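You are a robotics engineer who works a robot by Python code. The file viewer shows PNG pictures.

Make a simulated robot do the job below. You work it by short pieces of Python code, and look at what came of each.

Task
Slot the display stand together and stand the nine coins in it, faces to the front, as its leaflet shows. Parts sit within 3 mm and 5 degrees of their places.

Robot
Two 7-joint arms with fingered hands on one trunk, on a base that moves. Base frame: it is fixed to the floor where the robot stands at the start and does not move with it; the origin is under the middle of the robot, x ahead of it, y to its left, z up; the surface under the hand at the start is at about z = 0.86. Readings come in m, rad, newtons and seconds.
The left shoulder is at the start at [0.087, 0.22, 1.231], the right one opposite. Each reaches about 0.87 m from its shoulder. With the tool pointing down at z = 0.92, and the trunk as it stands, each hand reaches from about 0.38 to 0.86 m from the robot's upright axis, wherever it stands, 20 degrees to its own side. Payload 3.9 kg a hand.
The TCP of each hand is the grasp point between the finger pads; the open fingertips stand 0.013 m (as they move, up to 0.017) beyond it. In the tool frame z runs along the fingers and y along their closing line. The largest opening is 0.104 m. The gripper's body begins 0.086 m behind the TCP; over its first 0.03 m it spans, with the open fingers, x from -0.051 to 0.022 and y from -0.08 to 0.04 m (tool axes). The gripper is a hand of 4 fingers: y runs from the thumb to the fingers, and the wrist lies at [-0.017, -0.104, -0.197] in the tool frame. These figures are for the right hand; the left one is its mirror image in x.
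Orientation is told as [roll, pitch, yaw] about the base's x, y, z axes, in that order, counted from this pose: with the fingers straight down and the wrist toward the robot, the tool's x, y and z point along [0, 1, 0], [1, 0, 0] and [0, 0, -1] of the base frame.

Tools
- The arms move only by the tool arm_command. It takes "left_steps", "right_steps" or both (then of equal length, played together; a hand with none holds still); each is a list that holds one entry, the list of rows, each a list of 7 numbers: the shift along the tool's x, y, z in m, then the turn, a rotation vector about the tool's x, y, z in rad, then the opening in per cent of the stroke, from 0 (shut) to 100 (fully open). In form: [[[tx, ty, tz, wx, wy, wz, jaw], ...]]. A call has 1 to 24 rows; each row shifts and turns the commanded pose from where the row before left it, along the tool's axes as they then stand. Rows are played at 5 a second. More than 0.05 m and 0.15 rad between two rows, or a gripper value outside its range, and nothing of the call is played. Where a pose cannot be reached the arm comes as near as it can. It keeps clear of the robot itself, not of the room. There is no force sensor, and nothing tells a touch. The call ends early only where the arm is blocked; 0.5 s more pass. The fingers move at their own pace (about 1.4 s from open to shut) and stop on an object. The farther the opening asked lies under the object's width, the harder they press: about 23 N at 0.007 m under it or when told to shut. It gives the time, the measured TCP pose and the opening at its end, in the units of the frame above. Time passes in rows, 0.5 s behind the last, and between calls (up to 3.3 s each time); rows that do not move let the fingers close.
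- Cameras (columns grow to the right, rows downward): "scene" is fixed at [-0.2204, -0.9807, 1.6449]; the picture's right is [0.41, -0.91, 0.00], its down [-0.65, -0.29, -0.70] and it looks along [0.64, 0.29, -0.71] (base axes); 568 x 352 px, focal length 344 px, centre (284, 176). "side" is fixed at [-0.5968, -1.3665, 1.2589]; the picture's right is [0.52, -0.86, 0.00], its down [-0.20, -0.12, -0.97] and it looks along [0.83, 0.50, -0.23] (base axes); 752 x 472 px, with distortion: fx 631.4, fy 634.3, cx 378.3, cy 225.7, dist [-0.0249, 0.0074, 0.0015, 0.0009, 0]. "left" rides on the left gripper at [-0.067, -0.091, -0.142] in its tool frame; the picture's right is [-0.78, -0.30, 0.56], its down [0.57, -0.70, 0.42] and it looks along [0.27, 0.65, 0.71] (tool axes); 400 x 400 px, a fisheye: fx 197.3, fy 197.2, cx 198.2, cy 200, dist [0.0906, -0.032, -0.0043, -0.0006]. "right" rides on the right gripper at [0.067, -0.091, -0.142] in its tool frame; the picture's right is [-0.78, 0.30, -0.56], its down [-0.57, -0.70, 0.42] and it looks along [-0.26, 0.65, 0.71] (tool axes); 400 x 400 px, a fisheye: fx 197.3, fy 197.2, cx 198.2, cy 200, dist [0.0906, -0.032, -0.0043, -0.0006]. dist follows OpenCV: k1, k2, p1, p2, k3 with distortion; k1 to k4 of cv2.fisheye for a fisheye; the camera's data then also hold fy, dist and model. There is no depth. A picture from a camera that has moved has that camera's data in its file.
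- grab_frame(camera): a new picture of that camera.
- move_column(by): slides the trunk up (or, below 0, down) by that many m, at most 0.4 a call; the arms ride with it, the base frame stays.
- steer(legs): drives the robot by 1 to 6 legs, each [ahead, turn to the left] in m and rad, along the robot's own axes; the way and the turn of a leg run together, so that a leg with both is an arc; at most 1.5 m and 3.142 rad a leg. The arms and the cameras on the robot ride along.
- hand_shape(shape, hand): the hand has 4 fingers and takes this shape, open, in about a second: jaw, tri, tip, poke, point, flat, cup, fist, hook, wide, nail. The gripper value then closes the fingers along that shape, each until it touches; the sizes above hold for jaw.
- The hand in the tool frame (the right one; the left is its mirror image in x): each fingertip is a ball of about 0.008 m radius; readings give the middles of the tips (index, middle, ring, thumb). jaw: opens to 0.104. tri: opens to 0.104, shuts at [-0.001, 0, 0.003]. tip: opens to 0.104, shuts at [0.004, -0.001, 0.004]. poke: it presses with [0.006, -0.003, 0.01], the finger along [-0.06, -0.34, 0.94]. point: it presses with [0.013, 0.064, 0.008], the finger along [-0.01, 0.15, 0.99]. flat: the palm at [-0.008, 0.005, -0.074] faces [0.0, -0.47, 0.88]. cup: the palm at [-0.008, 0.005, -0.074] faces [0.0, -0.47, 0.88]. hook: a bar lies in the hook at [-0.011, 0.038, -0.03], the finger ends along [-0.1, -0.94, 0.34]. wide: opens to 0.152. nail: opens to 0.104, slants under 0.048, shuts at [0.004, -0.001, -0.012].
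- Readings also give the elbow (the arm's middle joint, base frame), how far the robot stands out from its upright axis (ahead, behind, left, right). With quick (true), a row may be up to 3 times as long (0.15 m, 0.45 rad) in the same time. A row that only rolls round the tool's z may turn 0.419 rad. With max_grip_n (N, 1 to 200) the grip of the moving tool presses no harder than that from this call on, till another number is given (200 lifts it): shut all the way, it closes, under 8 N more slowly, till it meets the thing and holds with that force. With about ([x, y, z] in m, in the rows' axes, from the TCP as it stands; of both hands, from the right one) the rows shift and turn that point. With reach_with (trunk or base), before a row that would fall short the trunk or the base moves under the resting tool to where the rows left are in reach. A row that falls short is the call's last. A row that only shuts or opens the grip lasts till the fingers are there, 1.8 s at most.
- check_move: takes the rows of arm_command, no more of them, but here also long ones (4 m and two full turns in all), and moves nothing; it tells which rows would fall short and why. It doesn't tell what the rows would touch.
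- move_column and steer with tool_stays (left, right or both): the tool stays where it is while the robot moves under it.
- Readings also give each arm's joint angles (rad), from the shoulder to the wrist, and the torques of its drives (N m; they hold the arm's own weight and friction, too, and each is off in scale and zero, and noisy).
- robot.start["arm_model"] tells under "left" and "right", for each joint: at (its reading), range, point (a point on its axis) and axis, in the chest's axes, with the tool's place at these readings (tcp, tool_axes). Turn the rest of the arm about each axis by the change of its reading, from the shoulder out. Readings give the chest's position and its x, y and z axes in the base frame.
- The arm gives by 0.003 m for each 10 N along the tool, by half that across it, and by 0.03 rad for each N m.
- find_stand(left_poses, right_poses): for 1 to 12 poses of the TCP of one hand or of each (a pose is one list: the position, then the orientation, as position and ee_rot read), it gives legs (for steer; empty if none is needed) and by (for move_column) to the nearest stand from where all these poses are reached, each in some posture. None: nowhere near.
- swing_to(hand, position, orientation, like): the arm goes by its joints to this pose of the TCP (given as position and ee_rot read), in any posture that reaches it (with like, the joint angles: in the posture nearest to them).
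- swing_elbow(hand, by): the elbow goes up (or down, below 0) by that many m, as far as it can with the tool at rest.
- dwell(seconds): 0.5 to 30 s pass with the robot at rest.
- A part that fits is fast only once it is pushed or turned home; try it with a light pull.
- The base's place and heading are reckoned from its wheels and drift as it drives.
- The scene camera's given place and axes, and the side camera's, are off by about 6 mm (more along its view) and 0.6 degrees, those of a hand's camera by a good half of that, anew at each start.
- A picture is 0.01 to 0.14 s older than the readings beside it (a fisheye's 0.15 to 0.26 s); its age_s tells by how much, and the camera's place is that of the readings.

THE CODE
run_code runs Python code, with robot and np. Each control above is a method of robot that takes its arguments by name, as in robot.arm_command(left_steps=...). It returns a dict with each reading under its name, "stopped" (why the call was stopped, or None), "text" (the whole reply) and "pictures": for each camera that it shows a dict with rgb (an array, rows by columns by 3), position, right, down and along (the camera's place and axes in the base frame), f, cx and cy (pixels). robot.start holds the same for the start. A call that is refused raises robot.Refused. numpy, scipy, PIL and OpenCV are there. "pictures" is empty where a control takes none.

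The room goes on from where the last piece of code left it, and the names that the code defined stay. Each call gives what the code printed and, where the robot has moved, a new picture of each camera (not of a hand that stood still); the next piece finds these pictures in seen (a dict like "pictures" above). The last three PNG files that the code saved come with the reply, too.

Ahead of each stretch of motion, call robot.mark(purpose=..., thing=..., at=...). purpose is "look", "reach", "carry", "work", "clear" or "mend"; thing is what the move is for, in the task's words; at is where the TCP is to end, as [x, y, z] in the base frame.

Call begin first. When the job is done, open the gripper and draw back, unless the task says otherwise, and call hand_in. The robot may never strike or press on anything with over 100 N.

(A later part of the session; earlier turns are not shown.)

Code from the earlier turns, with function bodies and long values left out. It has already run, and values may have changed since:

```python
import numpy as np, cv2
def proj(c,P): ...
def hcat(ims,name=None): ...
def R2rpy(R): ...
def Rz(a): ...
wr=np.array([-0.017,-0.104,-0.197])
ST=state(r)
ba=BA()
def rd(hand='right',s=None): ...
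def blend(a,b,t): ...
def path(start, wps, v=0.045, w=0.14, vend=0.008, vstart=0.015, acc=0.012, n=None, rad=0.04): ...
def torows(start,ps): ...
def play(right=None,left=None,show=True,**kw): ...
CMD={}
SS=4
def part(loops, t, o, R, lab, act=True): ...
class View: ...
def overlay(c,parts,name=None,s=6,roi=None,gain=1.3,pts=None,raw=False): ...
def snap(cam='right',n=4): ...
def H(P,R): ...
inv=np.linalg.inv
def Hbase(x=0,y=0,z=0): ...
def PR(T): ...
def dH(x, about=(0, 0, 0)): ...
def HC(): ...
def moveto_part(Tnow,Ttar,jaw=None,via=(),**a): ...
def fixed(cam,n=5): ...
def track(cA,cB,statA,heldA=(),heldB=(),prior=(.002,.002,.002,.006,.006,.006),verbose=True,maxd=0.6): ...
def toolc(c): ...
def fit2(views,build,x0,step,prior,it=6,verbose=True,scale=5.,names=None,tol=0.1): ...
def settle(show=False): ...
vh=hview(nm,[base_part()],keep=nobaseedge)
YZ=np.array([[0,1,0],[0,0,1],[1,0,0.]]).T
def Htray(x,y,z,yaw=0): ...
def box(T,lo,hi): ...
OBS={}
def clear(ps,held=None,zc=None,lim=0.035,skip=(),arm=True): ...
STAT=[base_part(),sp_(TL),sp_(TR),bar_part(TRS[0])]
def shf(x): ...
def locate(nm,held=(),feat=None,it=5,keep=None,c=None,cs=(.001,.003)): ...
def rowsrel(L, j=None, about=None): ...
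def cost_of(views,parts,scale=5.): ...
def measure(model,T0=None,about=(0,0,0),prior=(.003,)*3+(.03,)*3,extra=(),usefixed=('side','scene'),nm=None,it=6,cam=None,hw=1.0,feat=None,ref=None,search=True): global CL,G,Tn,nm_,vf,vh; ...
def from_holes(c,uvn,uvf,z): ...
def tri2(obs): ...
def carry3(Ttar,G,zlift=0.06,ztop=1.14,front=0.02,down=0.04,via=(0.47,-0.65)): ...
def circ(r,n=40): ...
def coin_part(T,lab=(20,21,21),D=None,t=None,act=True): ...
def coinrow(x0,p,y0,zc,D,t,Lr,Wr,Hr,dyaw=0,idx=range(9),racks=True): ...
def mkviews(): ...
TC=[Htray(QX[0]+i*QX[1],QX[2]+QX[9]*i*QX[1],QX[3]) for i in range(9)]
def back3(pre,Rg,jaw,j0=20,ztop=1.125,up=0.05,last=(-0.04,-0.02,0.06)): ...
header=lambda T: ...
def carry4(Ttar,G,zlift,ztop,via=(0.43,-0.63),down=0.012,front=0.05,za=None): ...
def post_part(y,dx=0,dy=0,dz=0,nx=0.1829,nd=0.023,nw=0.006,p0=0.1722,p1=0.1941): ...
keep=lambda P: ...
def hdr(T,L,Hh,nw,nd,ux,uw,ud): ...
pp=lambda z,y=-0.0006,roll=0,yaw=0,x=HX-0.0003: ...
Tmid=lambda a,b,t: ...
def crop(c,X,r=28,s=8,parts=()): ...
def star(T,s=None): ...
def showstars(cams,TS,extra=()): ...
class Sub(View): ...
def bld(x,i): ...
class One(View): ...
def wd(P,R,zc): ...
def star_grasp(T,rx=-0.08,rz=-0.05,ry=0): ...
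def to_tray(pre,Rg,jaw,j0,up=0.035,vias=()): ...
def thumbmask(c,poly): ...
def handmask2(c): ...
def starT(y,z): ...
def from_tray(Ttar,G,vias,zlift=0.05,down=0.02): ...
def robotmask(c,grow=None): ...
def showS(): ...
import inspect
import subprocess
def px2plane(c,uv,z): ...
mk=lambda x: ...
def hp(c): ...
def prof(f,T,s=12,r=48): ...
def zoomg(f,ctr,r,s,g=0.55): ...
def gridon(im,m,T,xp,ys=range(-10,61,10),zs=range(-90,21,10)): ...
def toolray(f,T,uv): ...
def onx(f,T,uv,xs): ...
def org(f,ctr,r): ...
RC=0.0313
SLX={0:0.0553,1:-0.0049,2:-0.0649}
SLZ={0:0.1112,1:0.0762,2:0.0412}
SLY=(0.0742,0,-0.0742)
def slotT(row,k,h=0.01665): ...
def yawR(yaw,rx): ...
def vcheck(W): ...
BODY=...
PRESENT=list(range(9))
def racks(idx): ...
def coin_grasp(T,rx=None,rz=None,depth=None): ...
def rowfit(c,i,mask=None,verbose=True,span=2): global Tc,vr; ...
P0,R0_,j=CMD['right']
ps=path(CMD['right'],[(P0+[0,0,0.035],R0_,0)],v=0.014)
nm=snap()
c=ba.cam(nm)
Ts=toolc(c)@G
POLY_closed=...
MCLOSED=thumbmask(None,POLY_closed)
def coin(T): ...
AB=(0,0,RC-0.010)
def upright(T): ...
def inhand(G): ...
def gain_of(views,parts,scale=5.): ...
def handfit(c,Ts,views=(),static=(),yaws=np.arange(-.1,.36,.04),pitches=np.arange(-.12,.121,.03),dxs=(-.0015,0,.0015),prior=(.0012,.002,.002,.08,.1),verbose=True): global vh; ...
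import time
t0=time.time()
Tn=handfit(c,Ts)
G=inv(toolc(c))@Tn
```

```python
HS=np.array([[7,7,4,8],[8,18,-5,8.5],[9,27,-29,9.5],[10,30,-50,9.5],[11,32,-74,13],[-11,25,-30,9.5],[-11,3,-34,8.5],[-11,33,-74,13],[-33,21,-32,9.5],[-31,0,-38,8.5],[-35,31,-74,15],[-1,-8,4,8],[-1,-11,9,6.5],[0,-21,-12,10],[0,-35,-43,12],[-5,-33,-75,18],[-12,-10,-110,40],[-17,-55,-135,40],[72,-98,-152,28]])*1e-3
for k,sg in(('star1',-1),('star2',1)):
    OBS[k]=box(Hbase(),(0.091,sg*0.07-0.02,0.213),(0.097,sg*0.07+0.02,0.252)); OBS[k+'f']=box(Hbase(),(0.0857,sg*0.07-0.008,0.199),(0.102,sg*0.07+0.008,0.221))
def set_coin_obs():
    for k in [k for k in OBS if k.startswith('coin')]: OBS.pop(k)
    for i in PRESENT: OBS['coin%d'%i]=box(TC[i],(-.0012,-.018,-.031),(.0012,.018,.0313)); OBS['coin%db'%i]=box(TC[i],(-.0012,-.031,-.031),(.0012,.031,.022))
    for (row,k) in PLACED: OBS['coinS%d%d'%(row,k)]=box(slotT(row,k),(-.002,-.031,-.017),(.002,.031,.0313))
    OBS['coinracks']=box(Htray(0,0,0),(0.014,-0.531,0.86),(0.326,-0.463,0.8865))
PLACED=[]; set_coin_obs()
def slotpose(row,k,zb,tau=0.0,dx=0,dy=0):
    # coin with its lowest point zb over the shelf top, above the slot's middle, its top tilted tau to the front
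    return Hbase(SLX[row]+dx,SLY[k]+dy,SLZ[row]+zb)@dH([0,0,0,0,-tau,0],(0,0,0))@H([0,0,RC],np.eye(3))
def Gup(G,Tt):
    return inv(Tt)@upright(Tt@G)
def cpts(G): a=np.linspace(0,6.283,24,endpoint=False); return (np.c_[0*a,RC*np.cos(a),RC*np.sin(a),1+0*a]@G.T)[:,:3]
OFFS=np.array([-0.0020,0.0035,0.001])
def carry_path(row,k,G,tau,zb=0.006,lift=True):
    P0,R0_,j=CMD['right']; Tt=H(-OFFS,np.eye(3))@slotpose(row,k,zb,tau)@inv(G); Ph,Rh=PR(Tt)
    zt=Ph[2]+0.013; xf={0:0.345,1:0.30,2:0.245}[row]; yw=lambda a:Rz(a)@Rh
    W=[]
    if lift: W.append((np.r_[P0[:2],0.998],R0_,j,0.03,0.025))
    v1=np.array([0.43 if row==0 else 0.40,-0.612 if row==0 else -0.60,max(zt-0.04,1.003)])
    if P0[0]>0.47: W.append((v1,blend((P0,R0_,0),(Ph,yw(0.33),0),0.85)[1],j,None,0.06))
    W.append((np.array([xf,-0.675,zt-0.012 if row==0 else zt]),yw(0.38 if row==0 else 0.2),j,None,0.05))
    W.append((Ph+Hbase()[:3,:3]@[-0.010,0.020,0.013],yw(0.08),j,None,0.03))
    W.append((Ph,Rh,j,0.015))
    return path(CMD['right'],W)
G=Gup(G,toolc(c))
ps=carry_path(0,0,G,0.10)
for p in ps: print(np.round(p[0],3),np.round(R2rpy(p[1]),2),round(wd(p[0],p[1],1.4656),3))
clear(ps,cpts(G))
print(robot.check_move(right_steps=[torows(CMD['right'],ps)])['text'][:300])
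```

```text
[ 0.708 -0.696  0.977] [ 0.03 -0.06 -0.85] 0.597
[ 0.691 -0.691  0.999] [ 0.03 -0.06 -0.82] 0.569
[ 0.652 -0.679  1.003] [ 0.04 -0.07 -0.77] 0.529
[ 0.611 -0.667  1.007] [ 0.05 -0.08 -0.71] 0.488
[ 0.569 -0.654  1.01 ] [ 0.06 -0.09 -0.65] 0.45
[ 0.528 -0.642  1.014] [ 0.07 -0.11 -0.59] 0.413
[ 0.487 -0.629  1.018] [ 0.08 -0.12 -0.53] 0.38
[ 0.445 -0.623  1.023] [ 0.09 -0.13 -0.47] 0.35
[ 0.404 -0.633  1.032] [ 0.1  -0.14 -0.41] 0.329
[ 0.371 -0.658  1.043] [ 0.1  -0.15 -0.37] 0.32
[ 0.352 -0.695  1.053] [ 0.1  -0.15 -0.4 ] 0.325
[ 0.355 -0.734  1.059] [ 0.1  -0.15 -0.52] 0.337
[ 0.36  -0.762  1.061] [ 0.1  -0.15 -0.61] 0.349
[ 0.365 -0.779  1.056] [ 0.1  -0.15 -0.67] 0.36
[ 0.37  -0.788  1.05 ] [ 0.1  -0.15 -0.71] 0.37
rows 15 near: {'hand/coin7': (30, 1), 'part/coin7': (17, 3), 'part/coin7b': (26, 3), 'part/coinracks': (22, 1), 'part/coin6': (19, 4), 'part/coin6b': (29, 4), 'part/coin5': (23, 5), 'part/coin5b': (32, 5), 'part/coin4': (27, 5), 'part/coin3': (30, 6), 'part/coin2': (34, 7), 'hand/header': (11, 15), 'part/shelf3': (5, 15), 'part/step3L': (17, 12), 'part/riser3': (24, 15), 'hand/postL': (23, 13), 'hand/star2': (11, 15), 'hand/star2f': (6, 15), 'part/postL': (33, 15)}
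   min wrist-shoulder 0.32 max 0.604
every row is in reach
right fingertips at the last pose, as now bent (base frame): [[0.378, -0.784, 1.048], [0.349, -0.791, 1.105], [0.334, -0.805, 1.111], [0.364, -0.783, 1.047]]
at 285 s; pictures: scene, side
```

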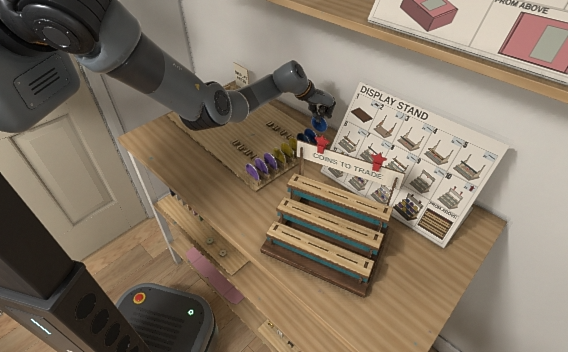

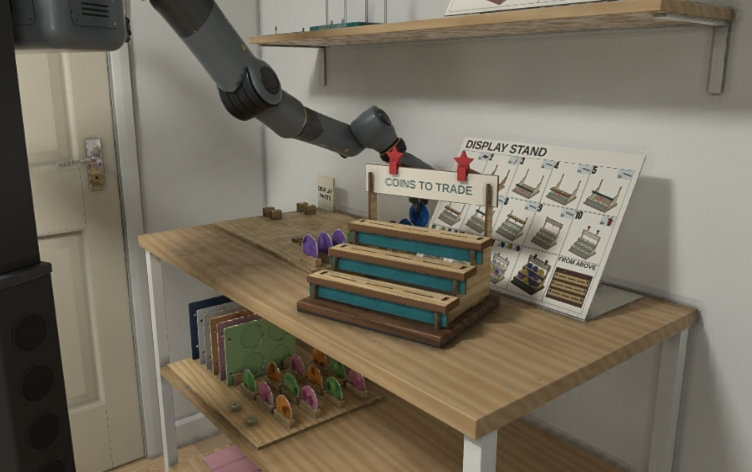

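```python
ps=carry_path(0,0,G,0.12)
r=play(right=ps); settle()
def handmask2(c): return MCLOSED
def robotmask2(f):
    P,R=rd(); m=np.zeros(f['rgb'].shape[:2],np.uint8); tips=np.array(ST['right_fingertips'])
    S_=[np.r_[tips[3],.009],np.r_[tips[3]+[0,-.003,.005],.008]]
    ch=[np.r_[tips[3],.009],HS[13]+[0,0,0,.001],HS[14],HS[15],HS[16],HS[17],np.r_[wr,0.06]]
    for a,b in list(zip(ch[:-1],ch[1:]))+[(HS[18],np.r_[0,-.09,-.17,.012])]: S_+=list(np.linspace(a,b,8))
    Tt=toolc(CL) if CL is not None else H(P,R)
    for s in S_:
        X=(Tt@np.r_[s[:3],1])[:3]; u=proj(f,X[None])[0]; rr=s[3]*f['f']/((X-f['position'])@f['along'])+0.7
        cv2.circle(m,(int(u[0]*16-8),int(u[1]*16-8)),int(rr*16),1,-1,shift=4)
    return m>0
def bottom(T):
    U=upright(T); B=(inv(Hbase())@U@[0,0,-RC,1])[:3]; n=Hbase()[:3,:3].T@U[:3,0]
    return B,np.arcsin(n[2]),np.arctan2(n[1],n[0])
def report(T,row,k):
    B,tau,yaw=bottom(T); print('bottom vs slot x %.2f y %.2f z %.2f | tilt %.3f yaw %.3f'%(*((B-[SLX[row],SLY[k],SLZ[row]])*1e3),tau,yaw))
def cmeasure(row,k,ref=None,search=True,usefixed=('side',),prior=(.001,.0015,.0015,.04,.05),nm=None):
    global CL,Tn,G,vf,nm_
    nm_=nm=nm or snap(); c=ba.cam(nm)
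    if ref is not None: c=track(ref,c,STAT,coin(toolc(ref)@G),coin(toolc(c)@G))
    c=locate(nm,coin(toolc(c)@G),c=c,cs=(.001,.003) if ref is not None else (.002,.004)); CL=c; Ts=upright(toolc(c)@G)
    print('pred ',end=''); report(Ts,row,k); vf=[]
    for n_ in usefixed:
        f=fixed(n_); vf.append(View(f,STAT,mask=robotmask2(f),w=1 if n_=='side' else 0.6))
    a=dict(yaws=np.arange(-.08,.081,.04),pitches=np.arange(-.06,.061,.02),dxs=(-.001,0,.001)) if search else dict(yaws=[0],pitches=[0],dxs=[0])
    Tn=upright(handfit(c,Ts,views=vf,static=STAT,prior=prior,**a)); G=inv(toolc(c))@Tn
    report(Tn,row,k); inhand(G)
def cshow():
    overlay(CL,STAT+coin(Tn),'a.png',s=11,roi=(125,215,225,290),gain=1.5)
    hcat([crop(fixed(n_),Tn[:3,3],r,s,STAT+coin(Tn)) for n_,r,s in(('side',30,12),('scene',18,15))],'b.png')
cmeasure(0,0); cshow()
```

```text
right t 288.0 pos [ 0.3683 -0.7868  1.049 ] rpy [0.115, -0.164, -0.709] w 0.0 | off mm [-0.3  1.6 -0.7] mrad [ 4.3  2.9 -0.1]
   q [-0.911, 0.44, 0.284, 2.122, 0.042, -0.649, 0.984] elbow [-0.0835, -0.6256, 1.2984] chest 1.4648 tau [-4.81, 5.31, 7.94, 5.26, -1.09, 0.54, 0.16]
   tips [[0.0067, 0.0059, 0.0041], [-0.0115, -0.0009, -0.0571], [-0.0299, -0.0042, -0.0641], [0.0001, -0.0049, 0.0033]]
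it 5 rms [3.2] 
   cam [-0.4 -1.3 -0.2 -1.5  1.2 -0.4]
pred bottom vs slot x 1.38 y -0.15 z 6.66 | tilt 0.116 yaw -0.000
coarse [0. 0. 0. 0. 0.]
it 4 rms [3.1, 4.6] -0.52(0.20) -0.39(0.20) 1.00(0.23) -11.30(5.59) -31.15(8.60)
bottom vs slot x 1.33 y -0.67 z 7.67 | tilt 0.127 yaw -0.032
normal in tool [0.575 0.815 0.072] yaw 0.614 pitch 0.072 pinch in coin [ 0.2  0.8 19.8]
at 288 s; pictures: scene, right, side, a.png, b.png
```

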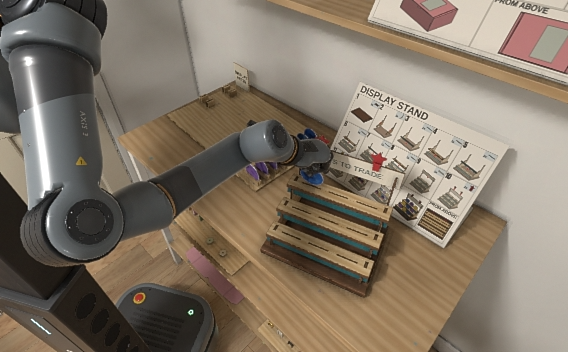

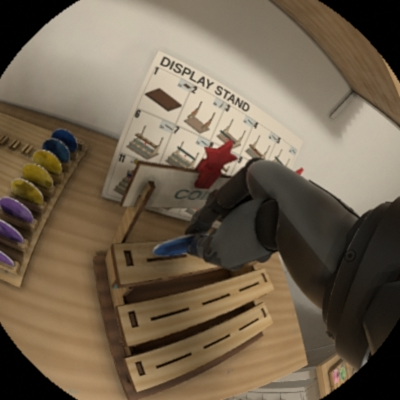

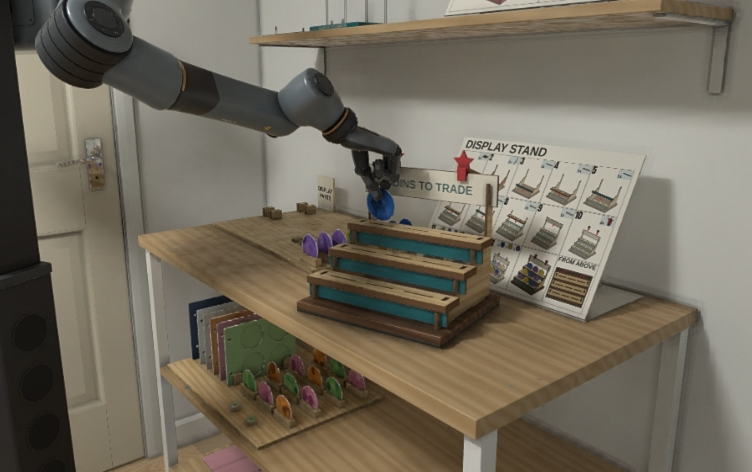

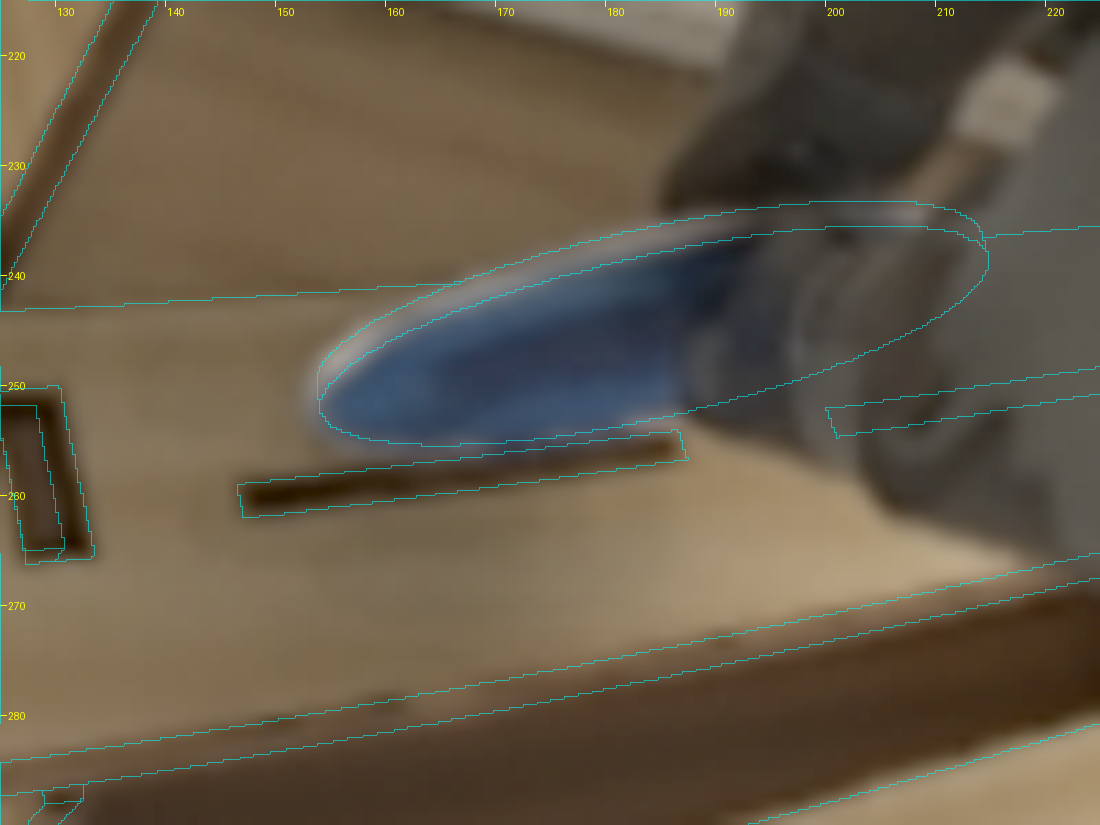

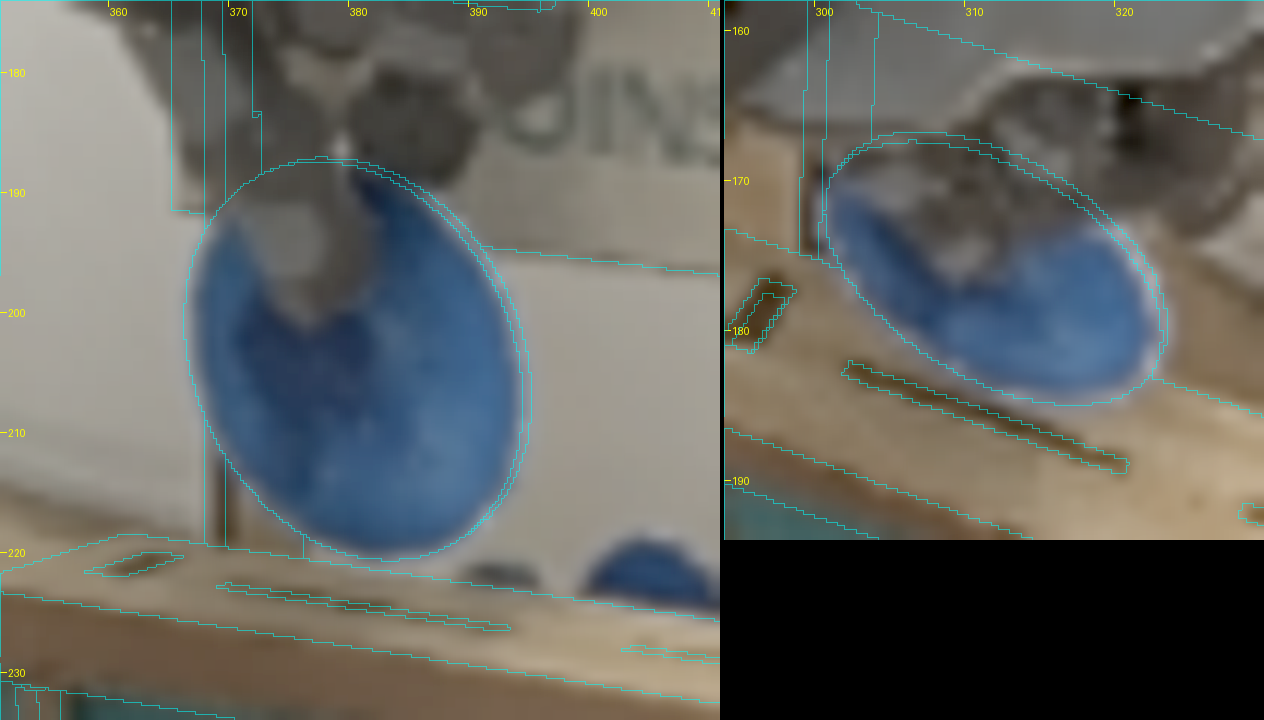

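```python
print(subprocess.run("grep -n -A4 'def part' /workdir/runs/start0/lib*.py | cut -d- -f3-; grep -n -A6 'def cover' /workdir/runs/start0/lib*.py | cut -d- -f3-; grep -n -A5 'def blur_of' /workdir/runs/start0/lib*.py | cut -d- -f3-",shell=True,capture_output=True,text=True).stdout)
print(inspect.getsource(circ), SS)
def coin2(T,D,t,Df,lab=(20,21,21),lf=22):
    return [part([circ(D/2)],t,T[:3,3],T[:3,:3]@YZ,lab,True),part([circ(Df/2)],0.00004,(T@[-t/2-0.00003,0,0,1])[:3],T[:3,:3]@YZ,(lf,lf,lf),True)]
fC=fixed('scene'); vs=View(fC,STAT,mask=robotmask2(fC),w=0.7)
T0=Tn.copy(); mkT=lambda x:T0@dH([x[0],x[1],x[2],0,x[3],x[4]],AB)
x,sd=fit2([vh,vf[0],vs],lambda x:coin2(mkT(x),x[5],x[6],x[7],(21,21,21)),np.r_[np.zeros(5),0.0645,0.0022,0.061],[.0004]*3+[.006]*2+[.0006,.0004,.0006],[.002]*3+[.04,.04,.003,.001,.003],it=10)
ps_=coin2(mkT(x),*x[5:]); RC_=x[5]/2
overlay(CL,STAT+ps_,'a.png',s=11,roi=(125,215,225,290),gain=1.5)
hcat([crop(fixed(n_),Tn[:3,3],r,s,STAT+ps_) for n_,r,s in(('side',30,12),('scene',18,15))],'b.png')
hcat([crop(CL,Tn[:3,3],38,10,[]),crop(fixed('side'),Tn[:3,3],24,15,[])],'c.png')
```

```text
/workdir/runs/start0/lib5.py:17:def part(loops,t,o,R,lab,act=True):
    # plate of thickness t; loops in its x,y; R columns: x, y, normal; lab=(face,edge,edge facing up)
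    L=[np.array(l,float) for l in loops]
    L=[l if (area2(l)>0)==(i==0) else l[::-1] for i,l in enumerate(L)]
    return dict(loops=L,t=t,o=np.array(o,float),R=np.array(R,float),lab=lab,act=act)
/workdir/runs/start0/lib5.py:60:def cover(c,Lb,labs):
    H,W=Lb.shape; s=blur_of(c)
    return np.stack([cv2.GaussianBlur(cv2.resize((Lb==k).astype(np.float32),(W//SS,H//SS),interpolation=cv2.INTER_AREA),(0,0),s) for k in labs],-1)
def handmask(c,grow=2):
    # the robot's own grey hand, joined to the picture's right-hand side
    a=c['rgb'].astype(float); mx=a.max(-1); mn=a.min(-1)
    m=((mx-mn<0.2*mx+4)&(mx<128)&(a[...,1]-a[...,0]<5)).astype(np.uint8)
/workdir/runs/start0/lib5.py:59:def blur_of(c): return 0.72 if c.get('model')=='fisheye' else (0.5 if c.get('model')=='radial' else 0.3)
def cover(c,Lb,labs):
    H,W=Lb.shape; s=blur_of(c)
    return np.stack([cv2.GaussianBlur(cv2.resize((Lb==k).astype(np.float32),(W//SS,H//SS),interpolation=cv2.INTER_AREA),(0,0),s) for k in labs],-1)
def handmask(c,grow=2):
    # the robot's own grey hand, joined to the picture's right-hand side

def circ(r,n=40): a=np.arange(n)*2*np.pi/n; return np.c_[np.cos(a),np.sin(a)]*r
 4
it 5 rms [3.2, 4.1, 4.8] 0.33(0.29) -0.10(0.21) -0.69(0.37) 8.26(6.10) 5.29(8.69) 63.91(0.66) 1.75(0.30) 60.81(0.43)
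at 288 s; pictures: a.png, b.png, c.png
```

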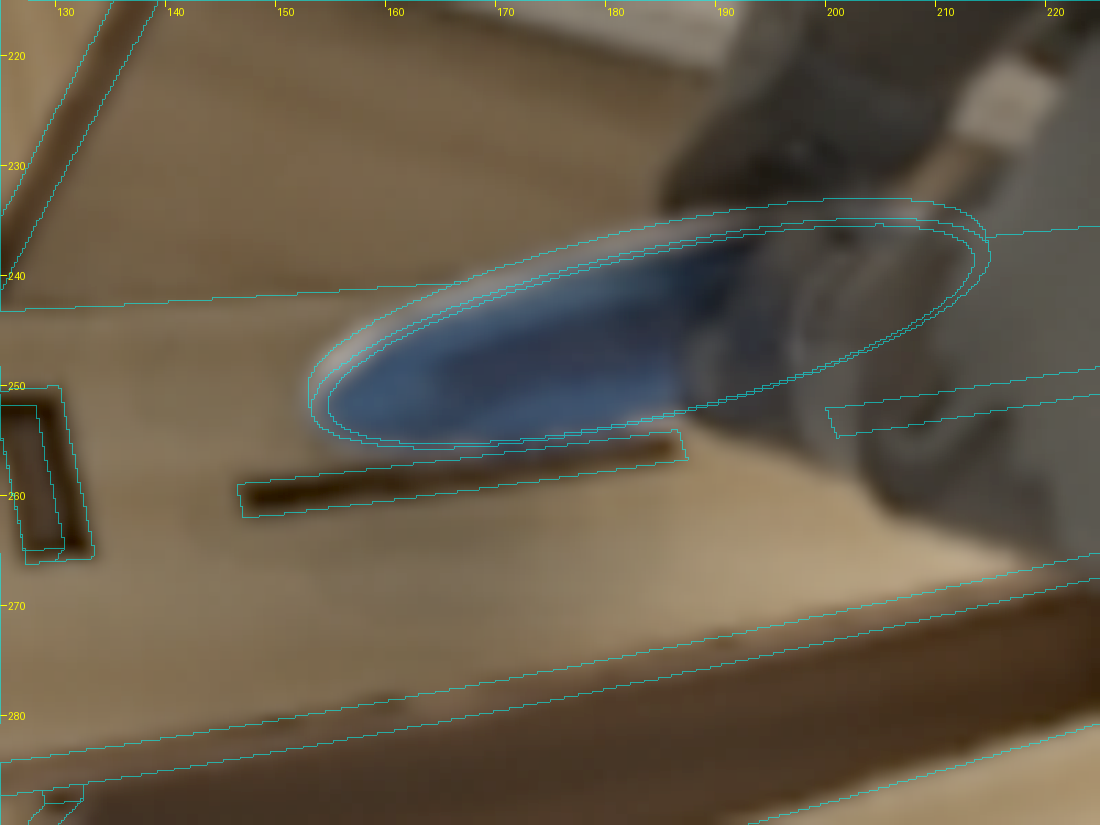

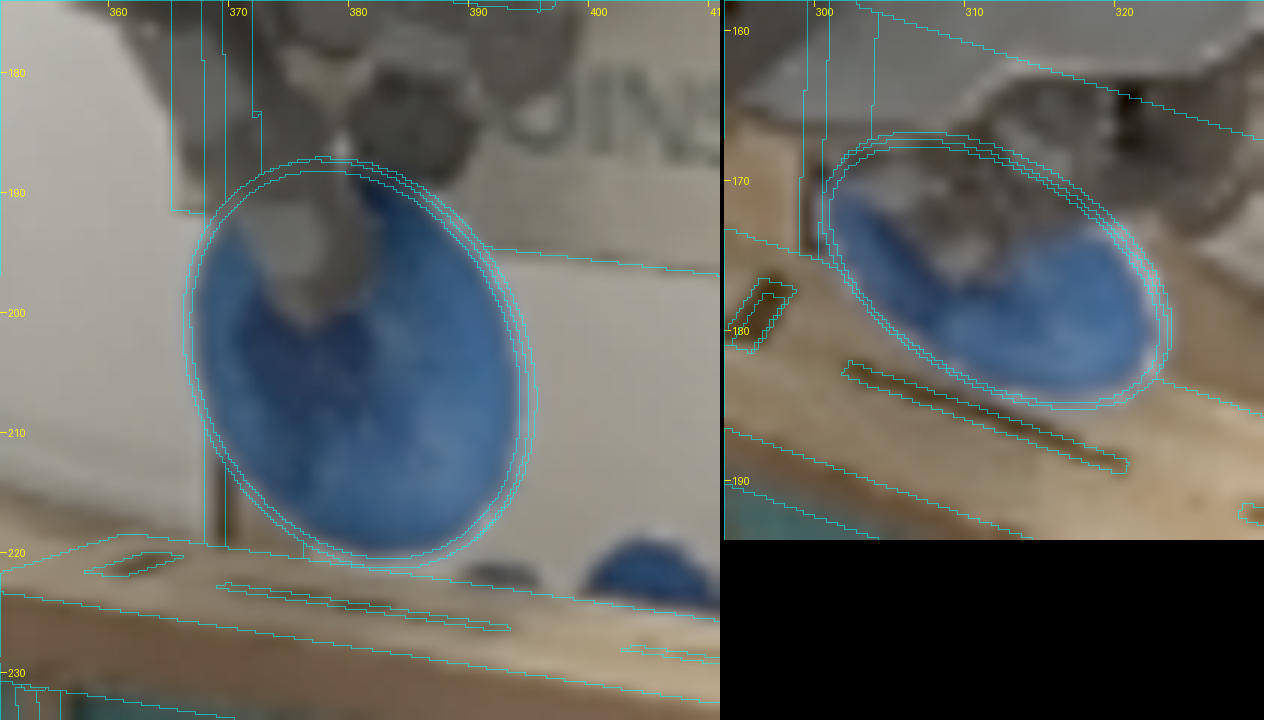

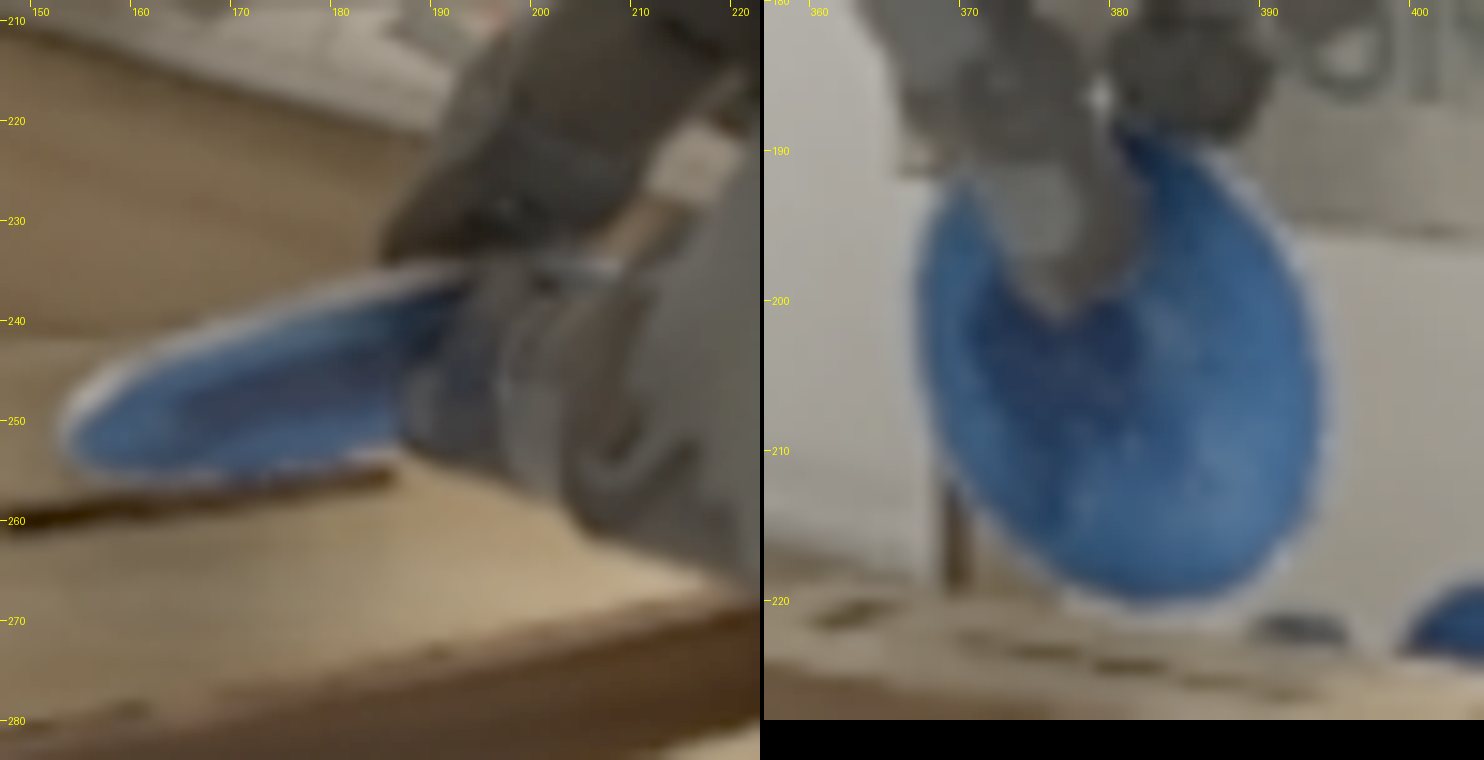

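```python
Tn=upright(mkT(x)); G=inv(toolc(CL))@Tn
RC=0.0317; CT=0.0020; DF=0.0606
def coin(T): return coin2(T,2*RC,CT,DF,(21,21,21))
AB=(0,0,RC-0.011)
report(Tn,0,0)
ps=moveto_part(Tn,slotpose(0,0,0.0018,0.125),n=2)
r=play(right=ps); settle()
cmeasure(0,0,ref=CL,search=False); cshow()
```

```text
bottom vs slot x 1.36 y -0.75 z 6.58 | tilt 0.119 yaw -0.026
right t 289.1 pos [ 0.3661 -0.7858  1.0457] rpy [0.116, -0.173, -0.685] w 0.0 | off mm [-1.   2.   0.8] mrad [-0.4  1.2 -2.2]
   q [-0.918, 0.438, 0.278, 2.107, 0.04, -0.607, 0.969] elbow [-0.0857, -0.6252, 1.299] chest 1.4648 tau [-5.24, 6.28, 8.19, 5.0, -0.92, 0.69, 0.15]
   tips [[0.0067, 0.0059, 0.0041], [-0.0115, -0.0009, -0.0571], [-0.0299, -0.0042, -0.0641], [0.0001, -0.0049, 0.0033]]
track n 53036 corr 0.94 [-0.45 -1.38  0.28 -2.3   0.31 -1.52] +- [0.01 0.02 0.02 0.08 0.13 0.08]
it 2 rms [3.3] 
   cam [-0.   0.1  0.1  0.1 -0.4  0.2]
pred bottom vs slot x 0.44 y -0.58 z 1.53 | tilt 0.127 yaw -0.003
coarse [0. 0. 0. 0. 0.]
it 2 rms [3.3, 3.9] 0.11(0.19) 0.12(0.17) 0.14(0.26) 2.42(5.62) 3.62(8.20)
bottom vs slot x 0.41 y -0.45 z 1.67 | tilt 0.125 yaw 0.000
normal in tool [0.582 0.809 0.082] yaw 0.623 pitch 0.083 pinch in coin [-0.2  0.8 20.3]
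at 290 s; pictures: scene, right, side, a.png, b.png
```

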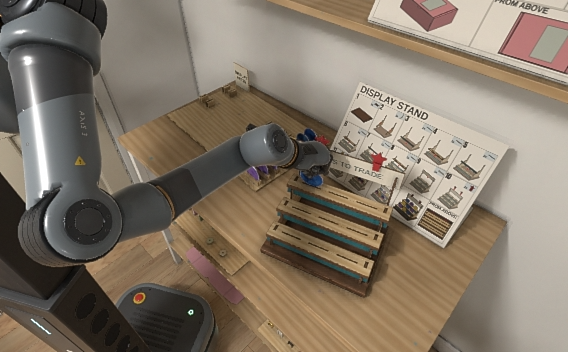

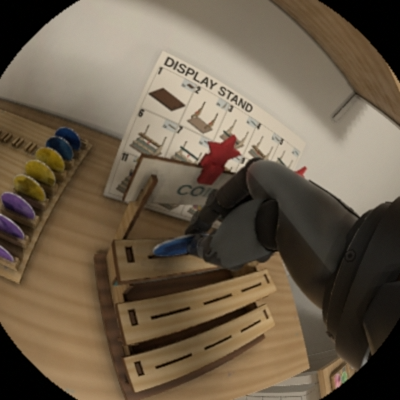

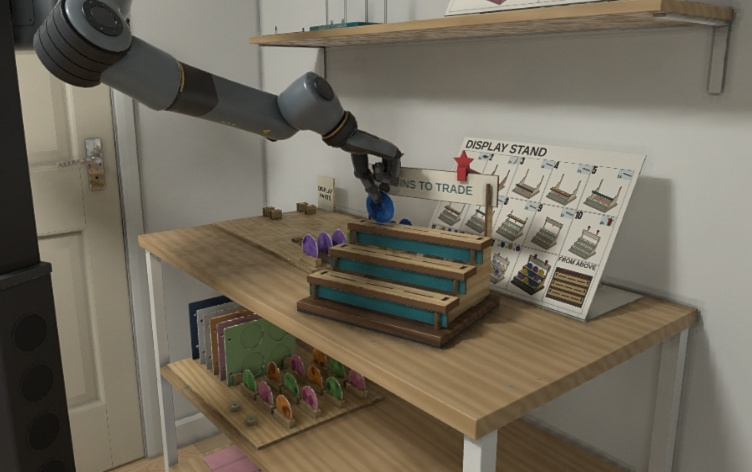

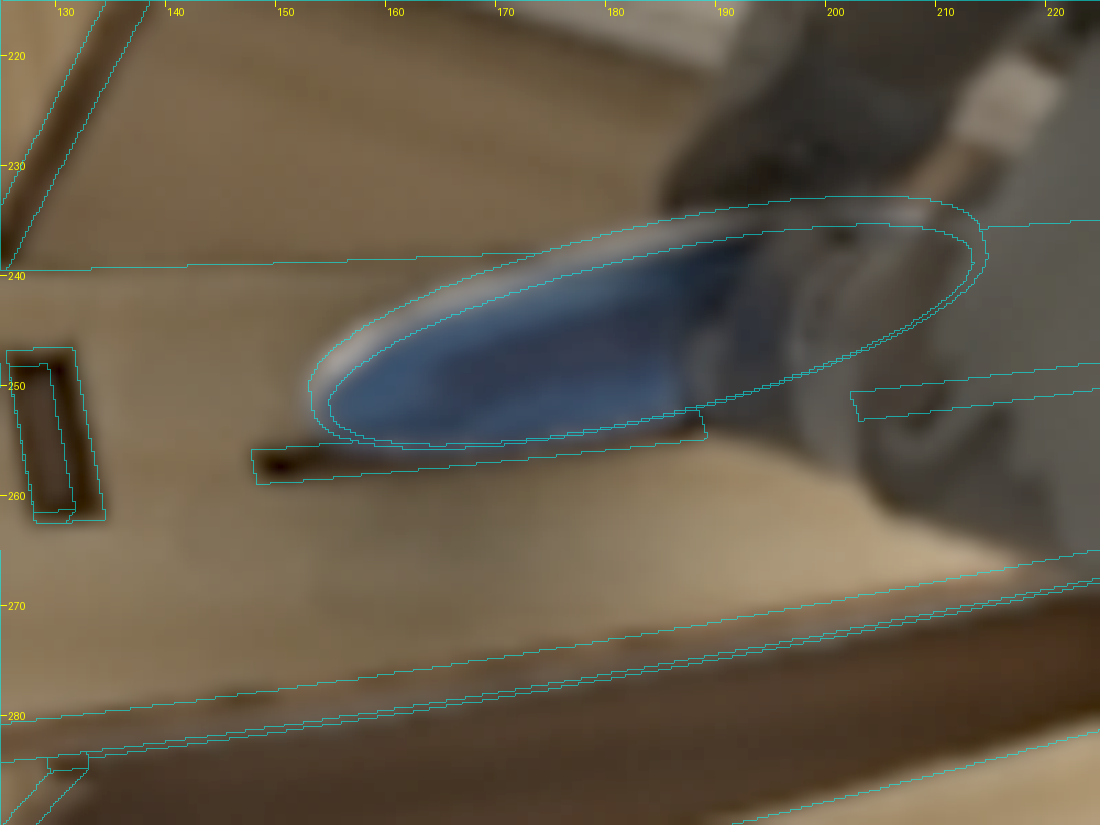

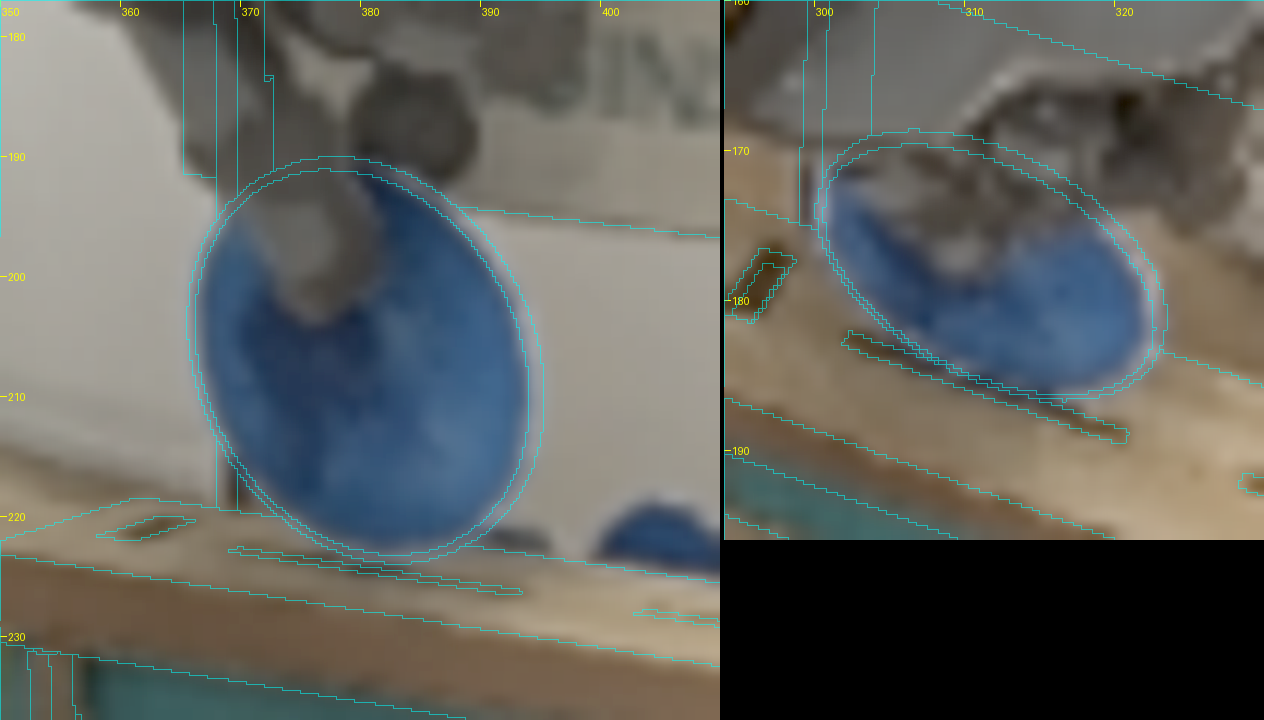

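```python
ps=rowsrel([(-0.3,0.3,-2.8),(-0.1,0.4,-6.0)])
r=play(right=ps); settle()
cmeasure(0,0,ref=CL,search=False,prior=(.001,.0015,.003,.04,.05)); cshow()
```

```text
right t 290.4 pos [ 0.3662 -0.7841  1.0407] rpy [0.116, -0.173, -0.684] w 0.0 | off mm [-0.8  3.3  1.8] mrad [-0.4  1.2 -1.2]
   q [-0.909, 0.428, 0.271, 2.093, 0.028, -0.597, 0.967] elbow [-0.084, -0.6206, 1.298] chest 1.4648 tau [-4.68, 5.64, 7.98, 4.9, -0.97, 0.66, 0.15]
   tips [[0.0067, 0.0059, 0.0041], [-0.0115, -0.0009, -0.0571], [-0.0299, -0.0042, -0.0641], [0.0001, -0.0049, 0.0033]]
track n 53581 corr 0.97 [-0.99 -1.37  1.01 -2.33  1.16 -1.2 ] +- [0.01 0.02 0.02 0.08 0.12 0.07]
it 1 rms [3.3] 
   cam [ 0.  -0.  -0.1  0.1  0.3 -0.1]
pred bottom vs slot x 0.40 y 0.59 z -4.05 | tilt 0.125 yaw 0.001
coarse [0. 0. 0. 0. 0.]
it 3 rms [2.8, 4.0] 0.39(0.18) 0.33(0.23) -0.17(0.31) -7.60(6.42) -4.82(9.08)
bottom vs slot x 1.20 y 0.90 z -4.11 | tilt 0.133 yaw -0.004
normal in tool [0.578 0.813 0.075] yaw 0.618 pitch 0.075 pinch in coin [-0.6  0.5 20.5]
at 291 s; pictures: scene, right, side, a.png, b.png
```

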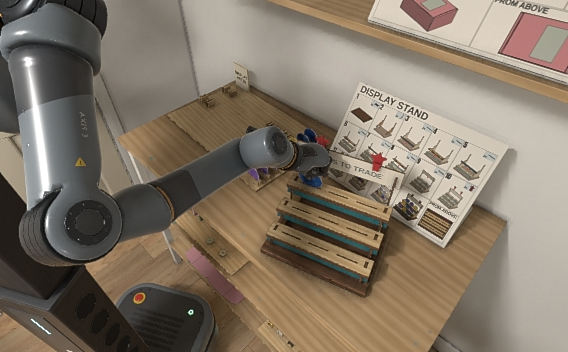

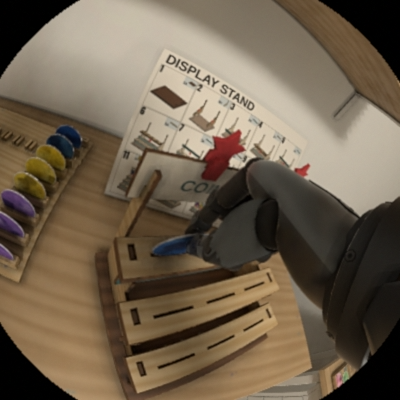

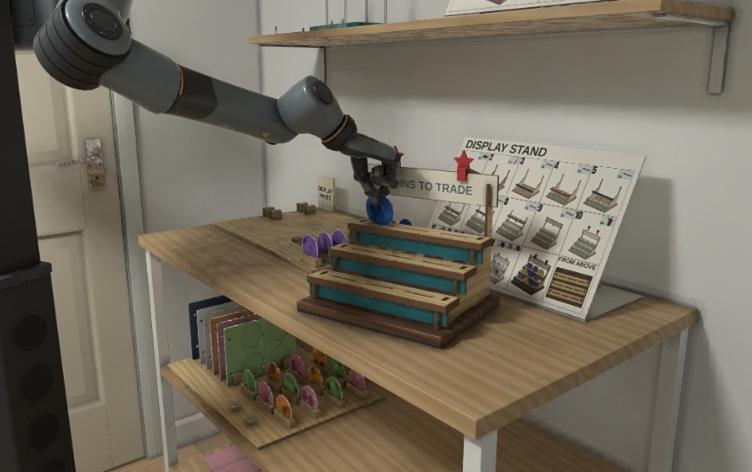

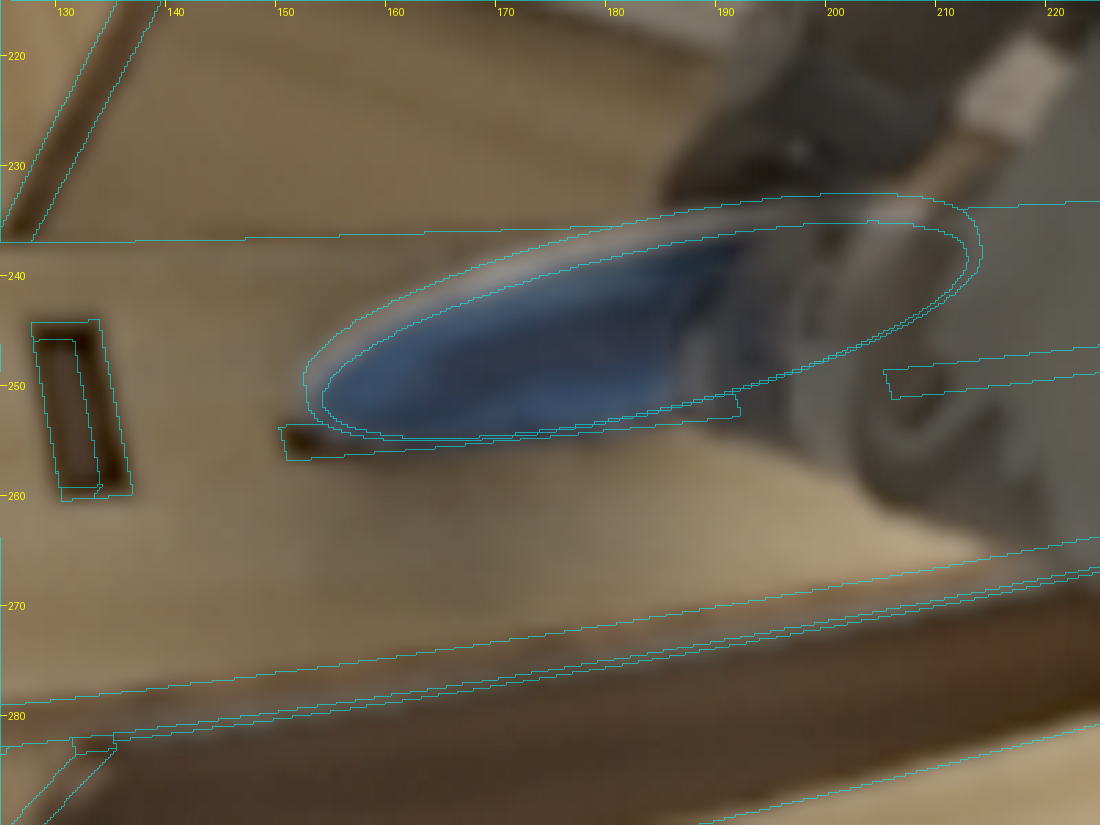

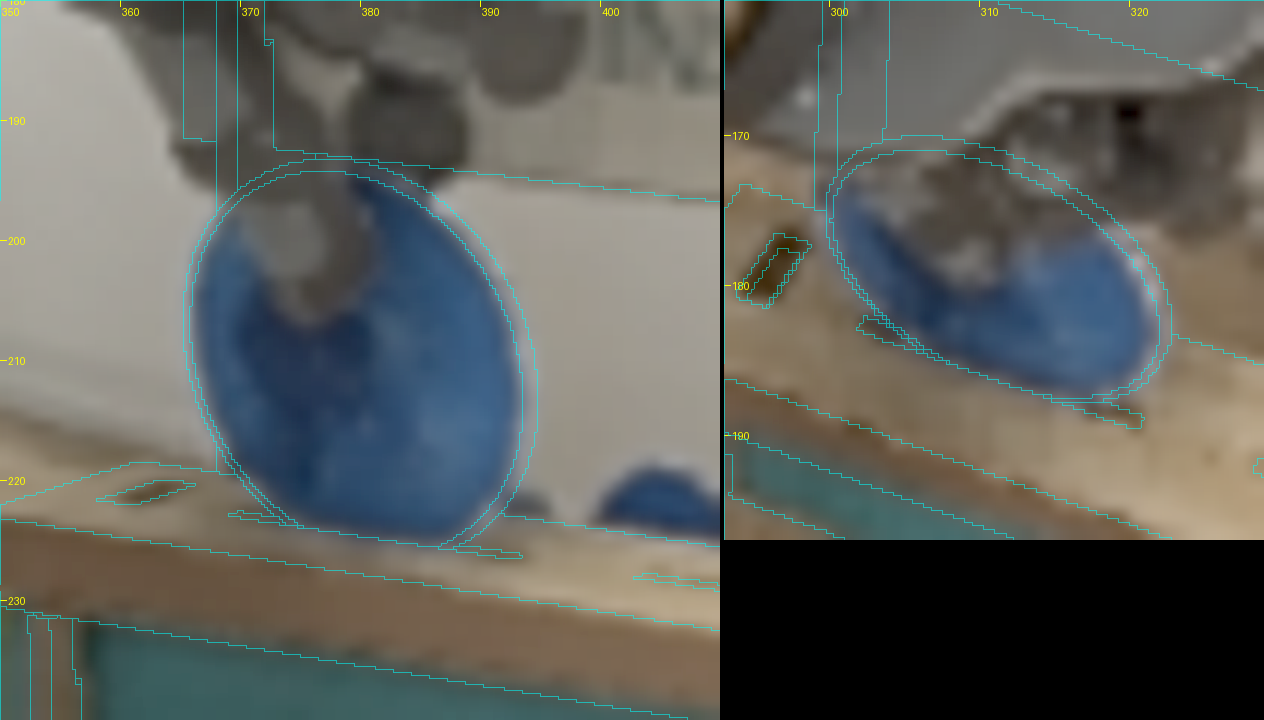

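```python
def pinchW(T=None):
    t=np.array(ST['right_fingertips']); return ((HC() if T is None else T)@[0.0032,0.0003,0.0037,1])[:3]
def pinch_rel(row,k): return ((inv(Hbase())@np.r_[pinchW(toolc(CL)),1])[:3]-[SLX[row],SLY[k],SLZ[row]])*1e3
print(pinch_rel(0,0))
ps=rowsrel([(2.5,-0.3,-2.5,0,-30,0),(4.7,-0.6,-6.5,0,-55,0),(5.7,-0.6,-10.7,0,-70,0)],about=pinchW())
clear(ps,arm=False)
r=play(right=ps); settle()
G=inv(H(*PR(HC())))@H(np.zeros(3),np.eye(3))@(HC()@G@dH([0,0,0,0,0.19,0],AB))
cmeasure(0,0,ref=CL,search=True,prior=(.001,.0015,.003,.04,.05)); cshow(); print(pinch_rel(0,0))
```

```text
[-6.5623  1.3531 47.5154]
rows 3 near: {'hand/shelf3': (20, 3), 'hand/header': (12, 3), 'hand/star2': (15, 2), 'hand/star2f': (9, 1), 'hand/riser3': (34, 3)}
right t 292.0 pos [ 0.3712 -0.7846  1.0324] rpy [0.155, -0.23, -0.683] w 0.0 | off mm [-1.2  3.7  4.4] mrad [-3.2  2.8  7.5]
   q [-0.88, 0.363, 0.269, 2.04, -0.023, -0.496, 0.956] elbow [-0.0832, -0.6028, 1.2832] chest 1.4651 tau [-5.44, 4.41, 5.35, 3.91, -0.63, 0.15, 0.1]
   tips [[0.0067, 0.0059, 0.0041], [-0.0115, -0.0009, -0.0571], [-0.0299, -0.0042, -0.0641], [0.0001, -0.0049, 0.0033]]
track n 50823 corr 0.93 [-0.03 -1.43  1.32 -1.83  0.27 -1.15] +- [0.01 0.02 0.02 0.09 0.12 0.08]
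it 1 rms [3.4] 
   cam [ 0.   0.  -0.   0.2 -0.2  0.3]
pred bottom vs slot x 0.85 y 1.88 z -12.40 | tilt 0.011 yaw 0.005
coarse [ 1.  0.  0. 40.  0.]
it 3 rms [3.1, 3.8] 0.95(0.20) -0.27(0.22) 0.45(0.32) 7.84(7.79) 8.90(10.25)
bottom vs slot x 1.38 y 1.61 z -11.94 | tilt 0.003 yaw 0.013
normal in tool [0.567 0.779 0.269] yaw 0.629 pitch 0.273 pinch in coin [-1.5  0.8 20. ]
[-0.5399  2.323  39.6326]
at 292 s; pictures: scene, right, side, a.png, b.png
```

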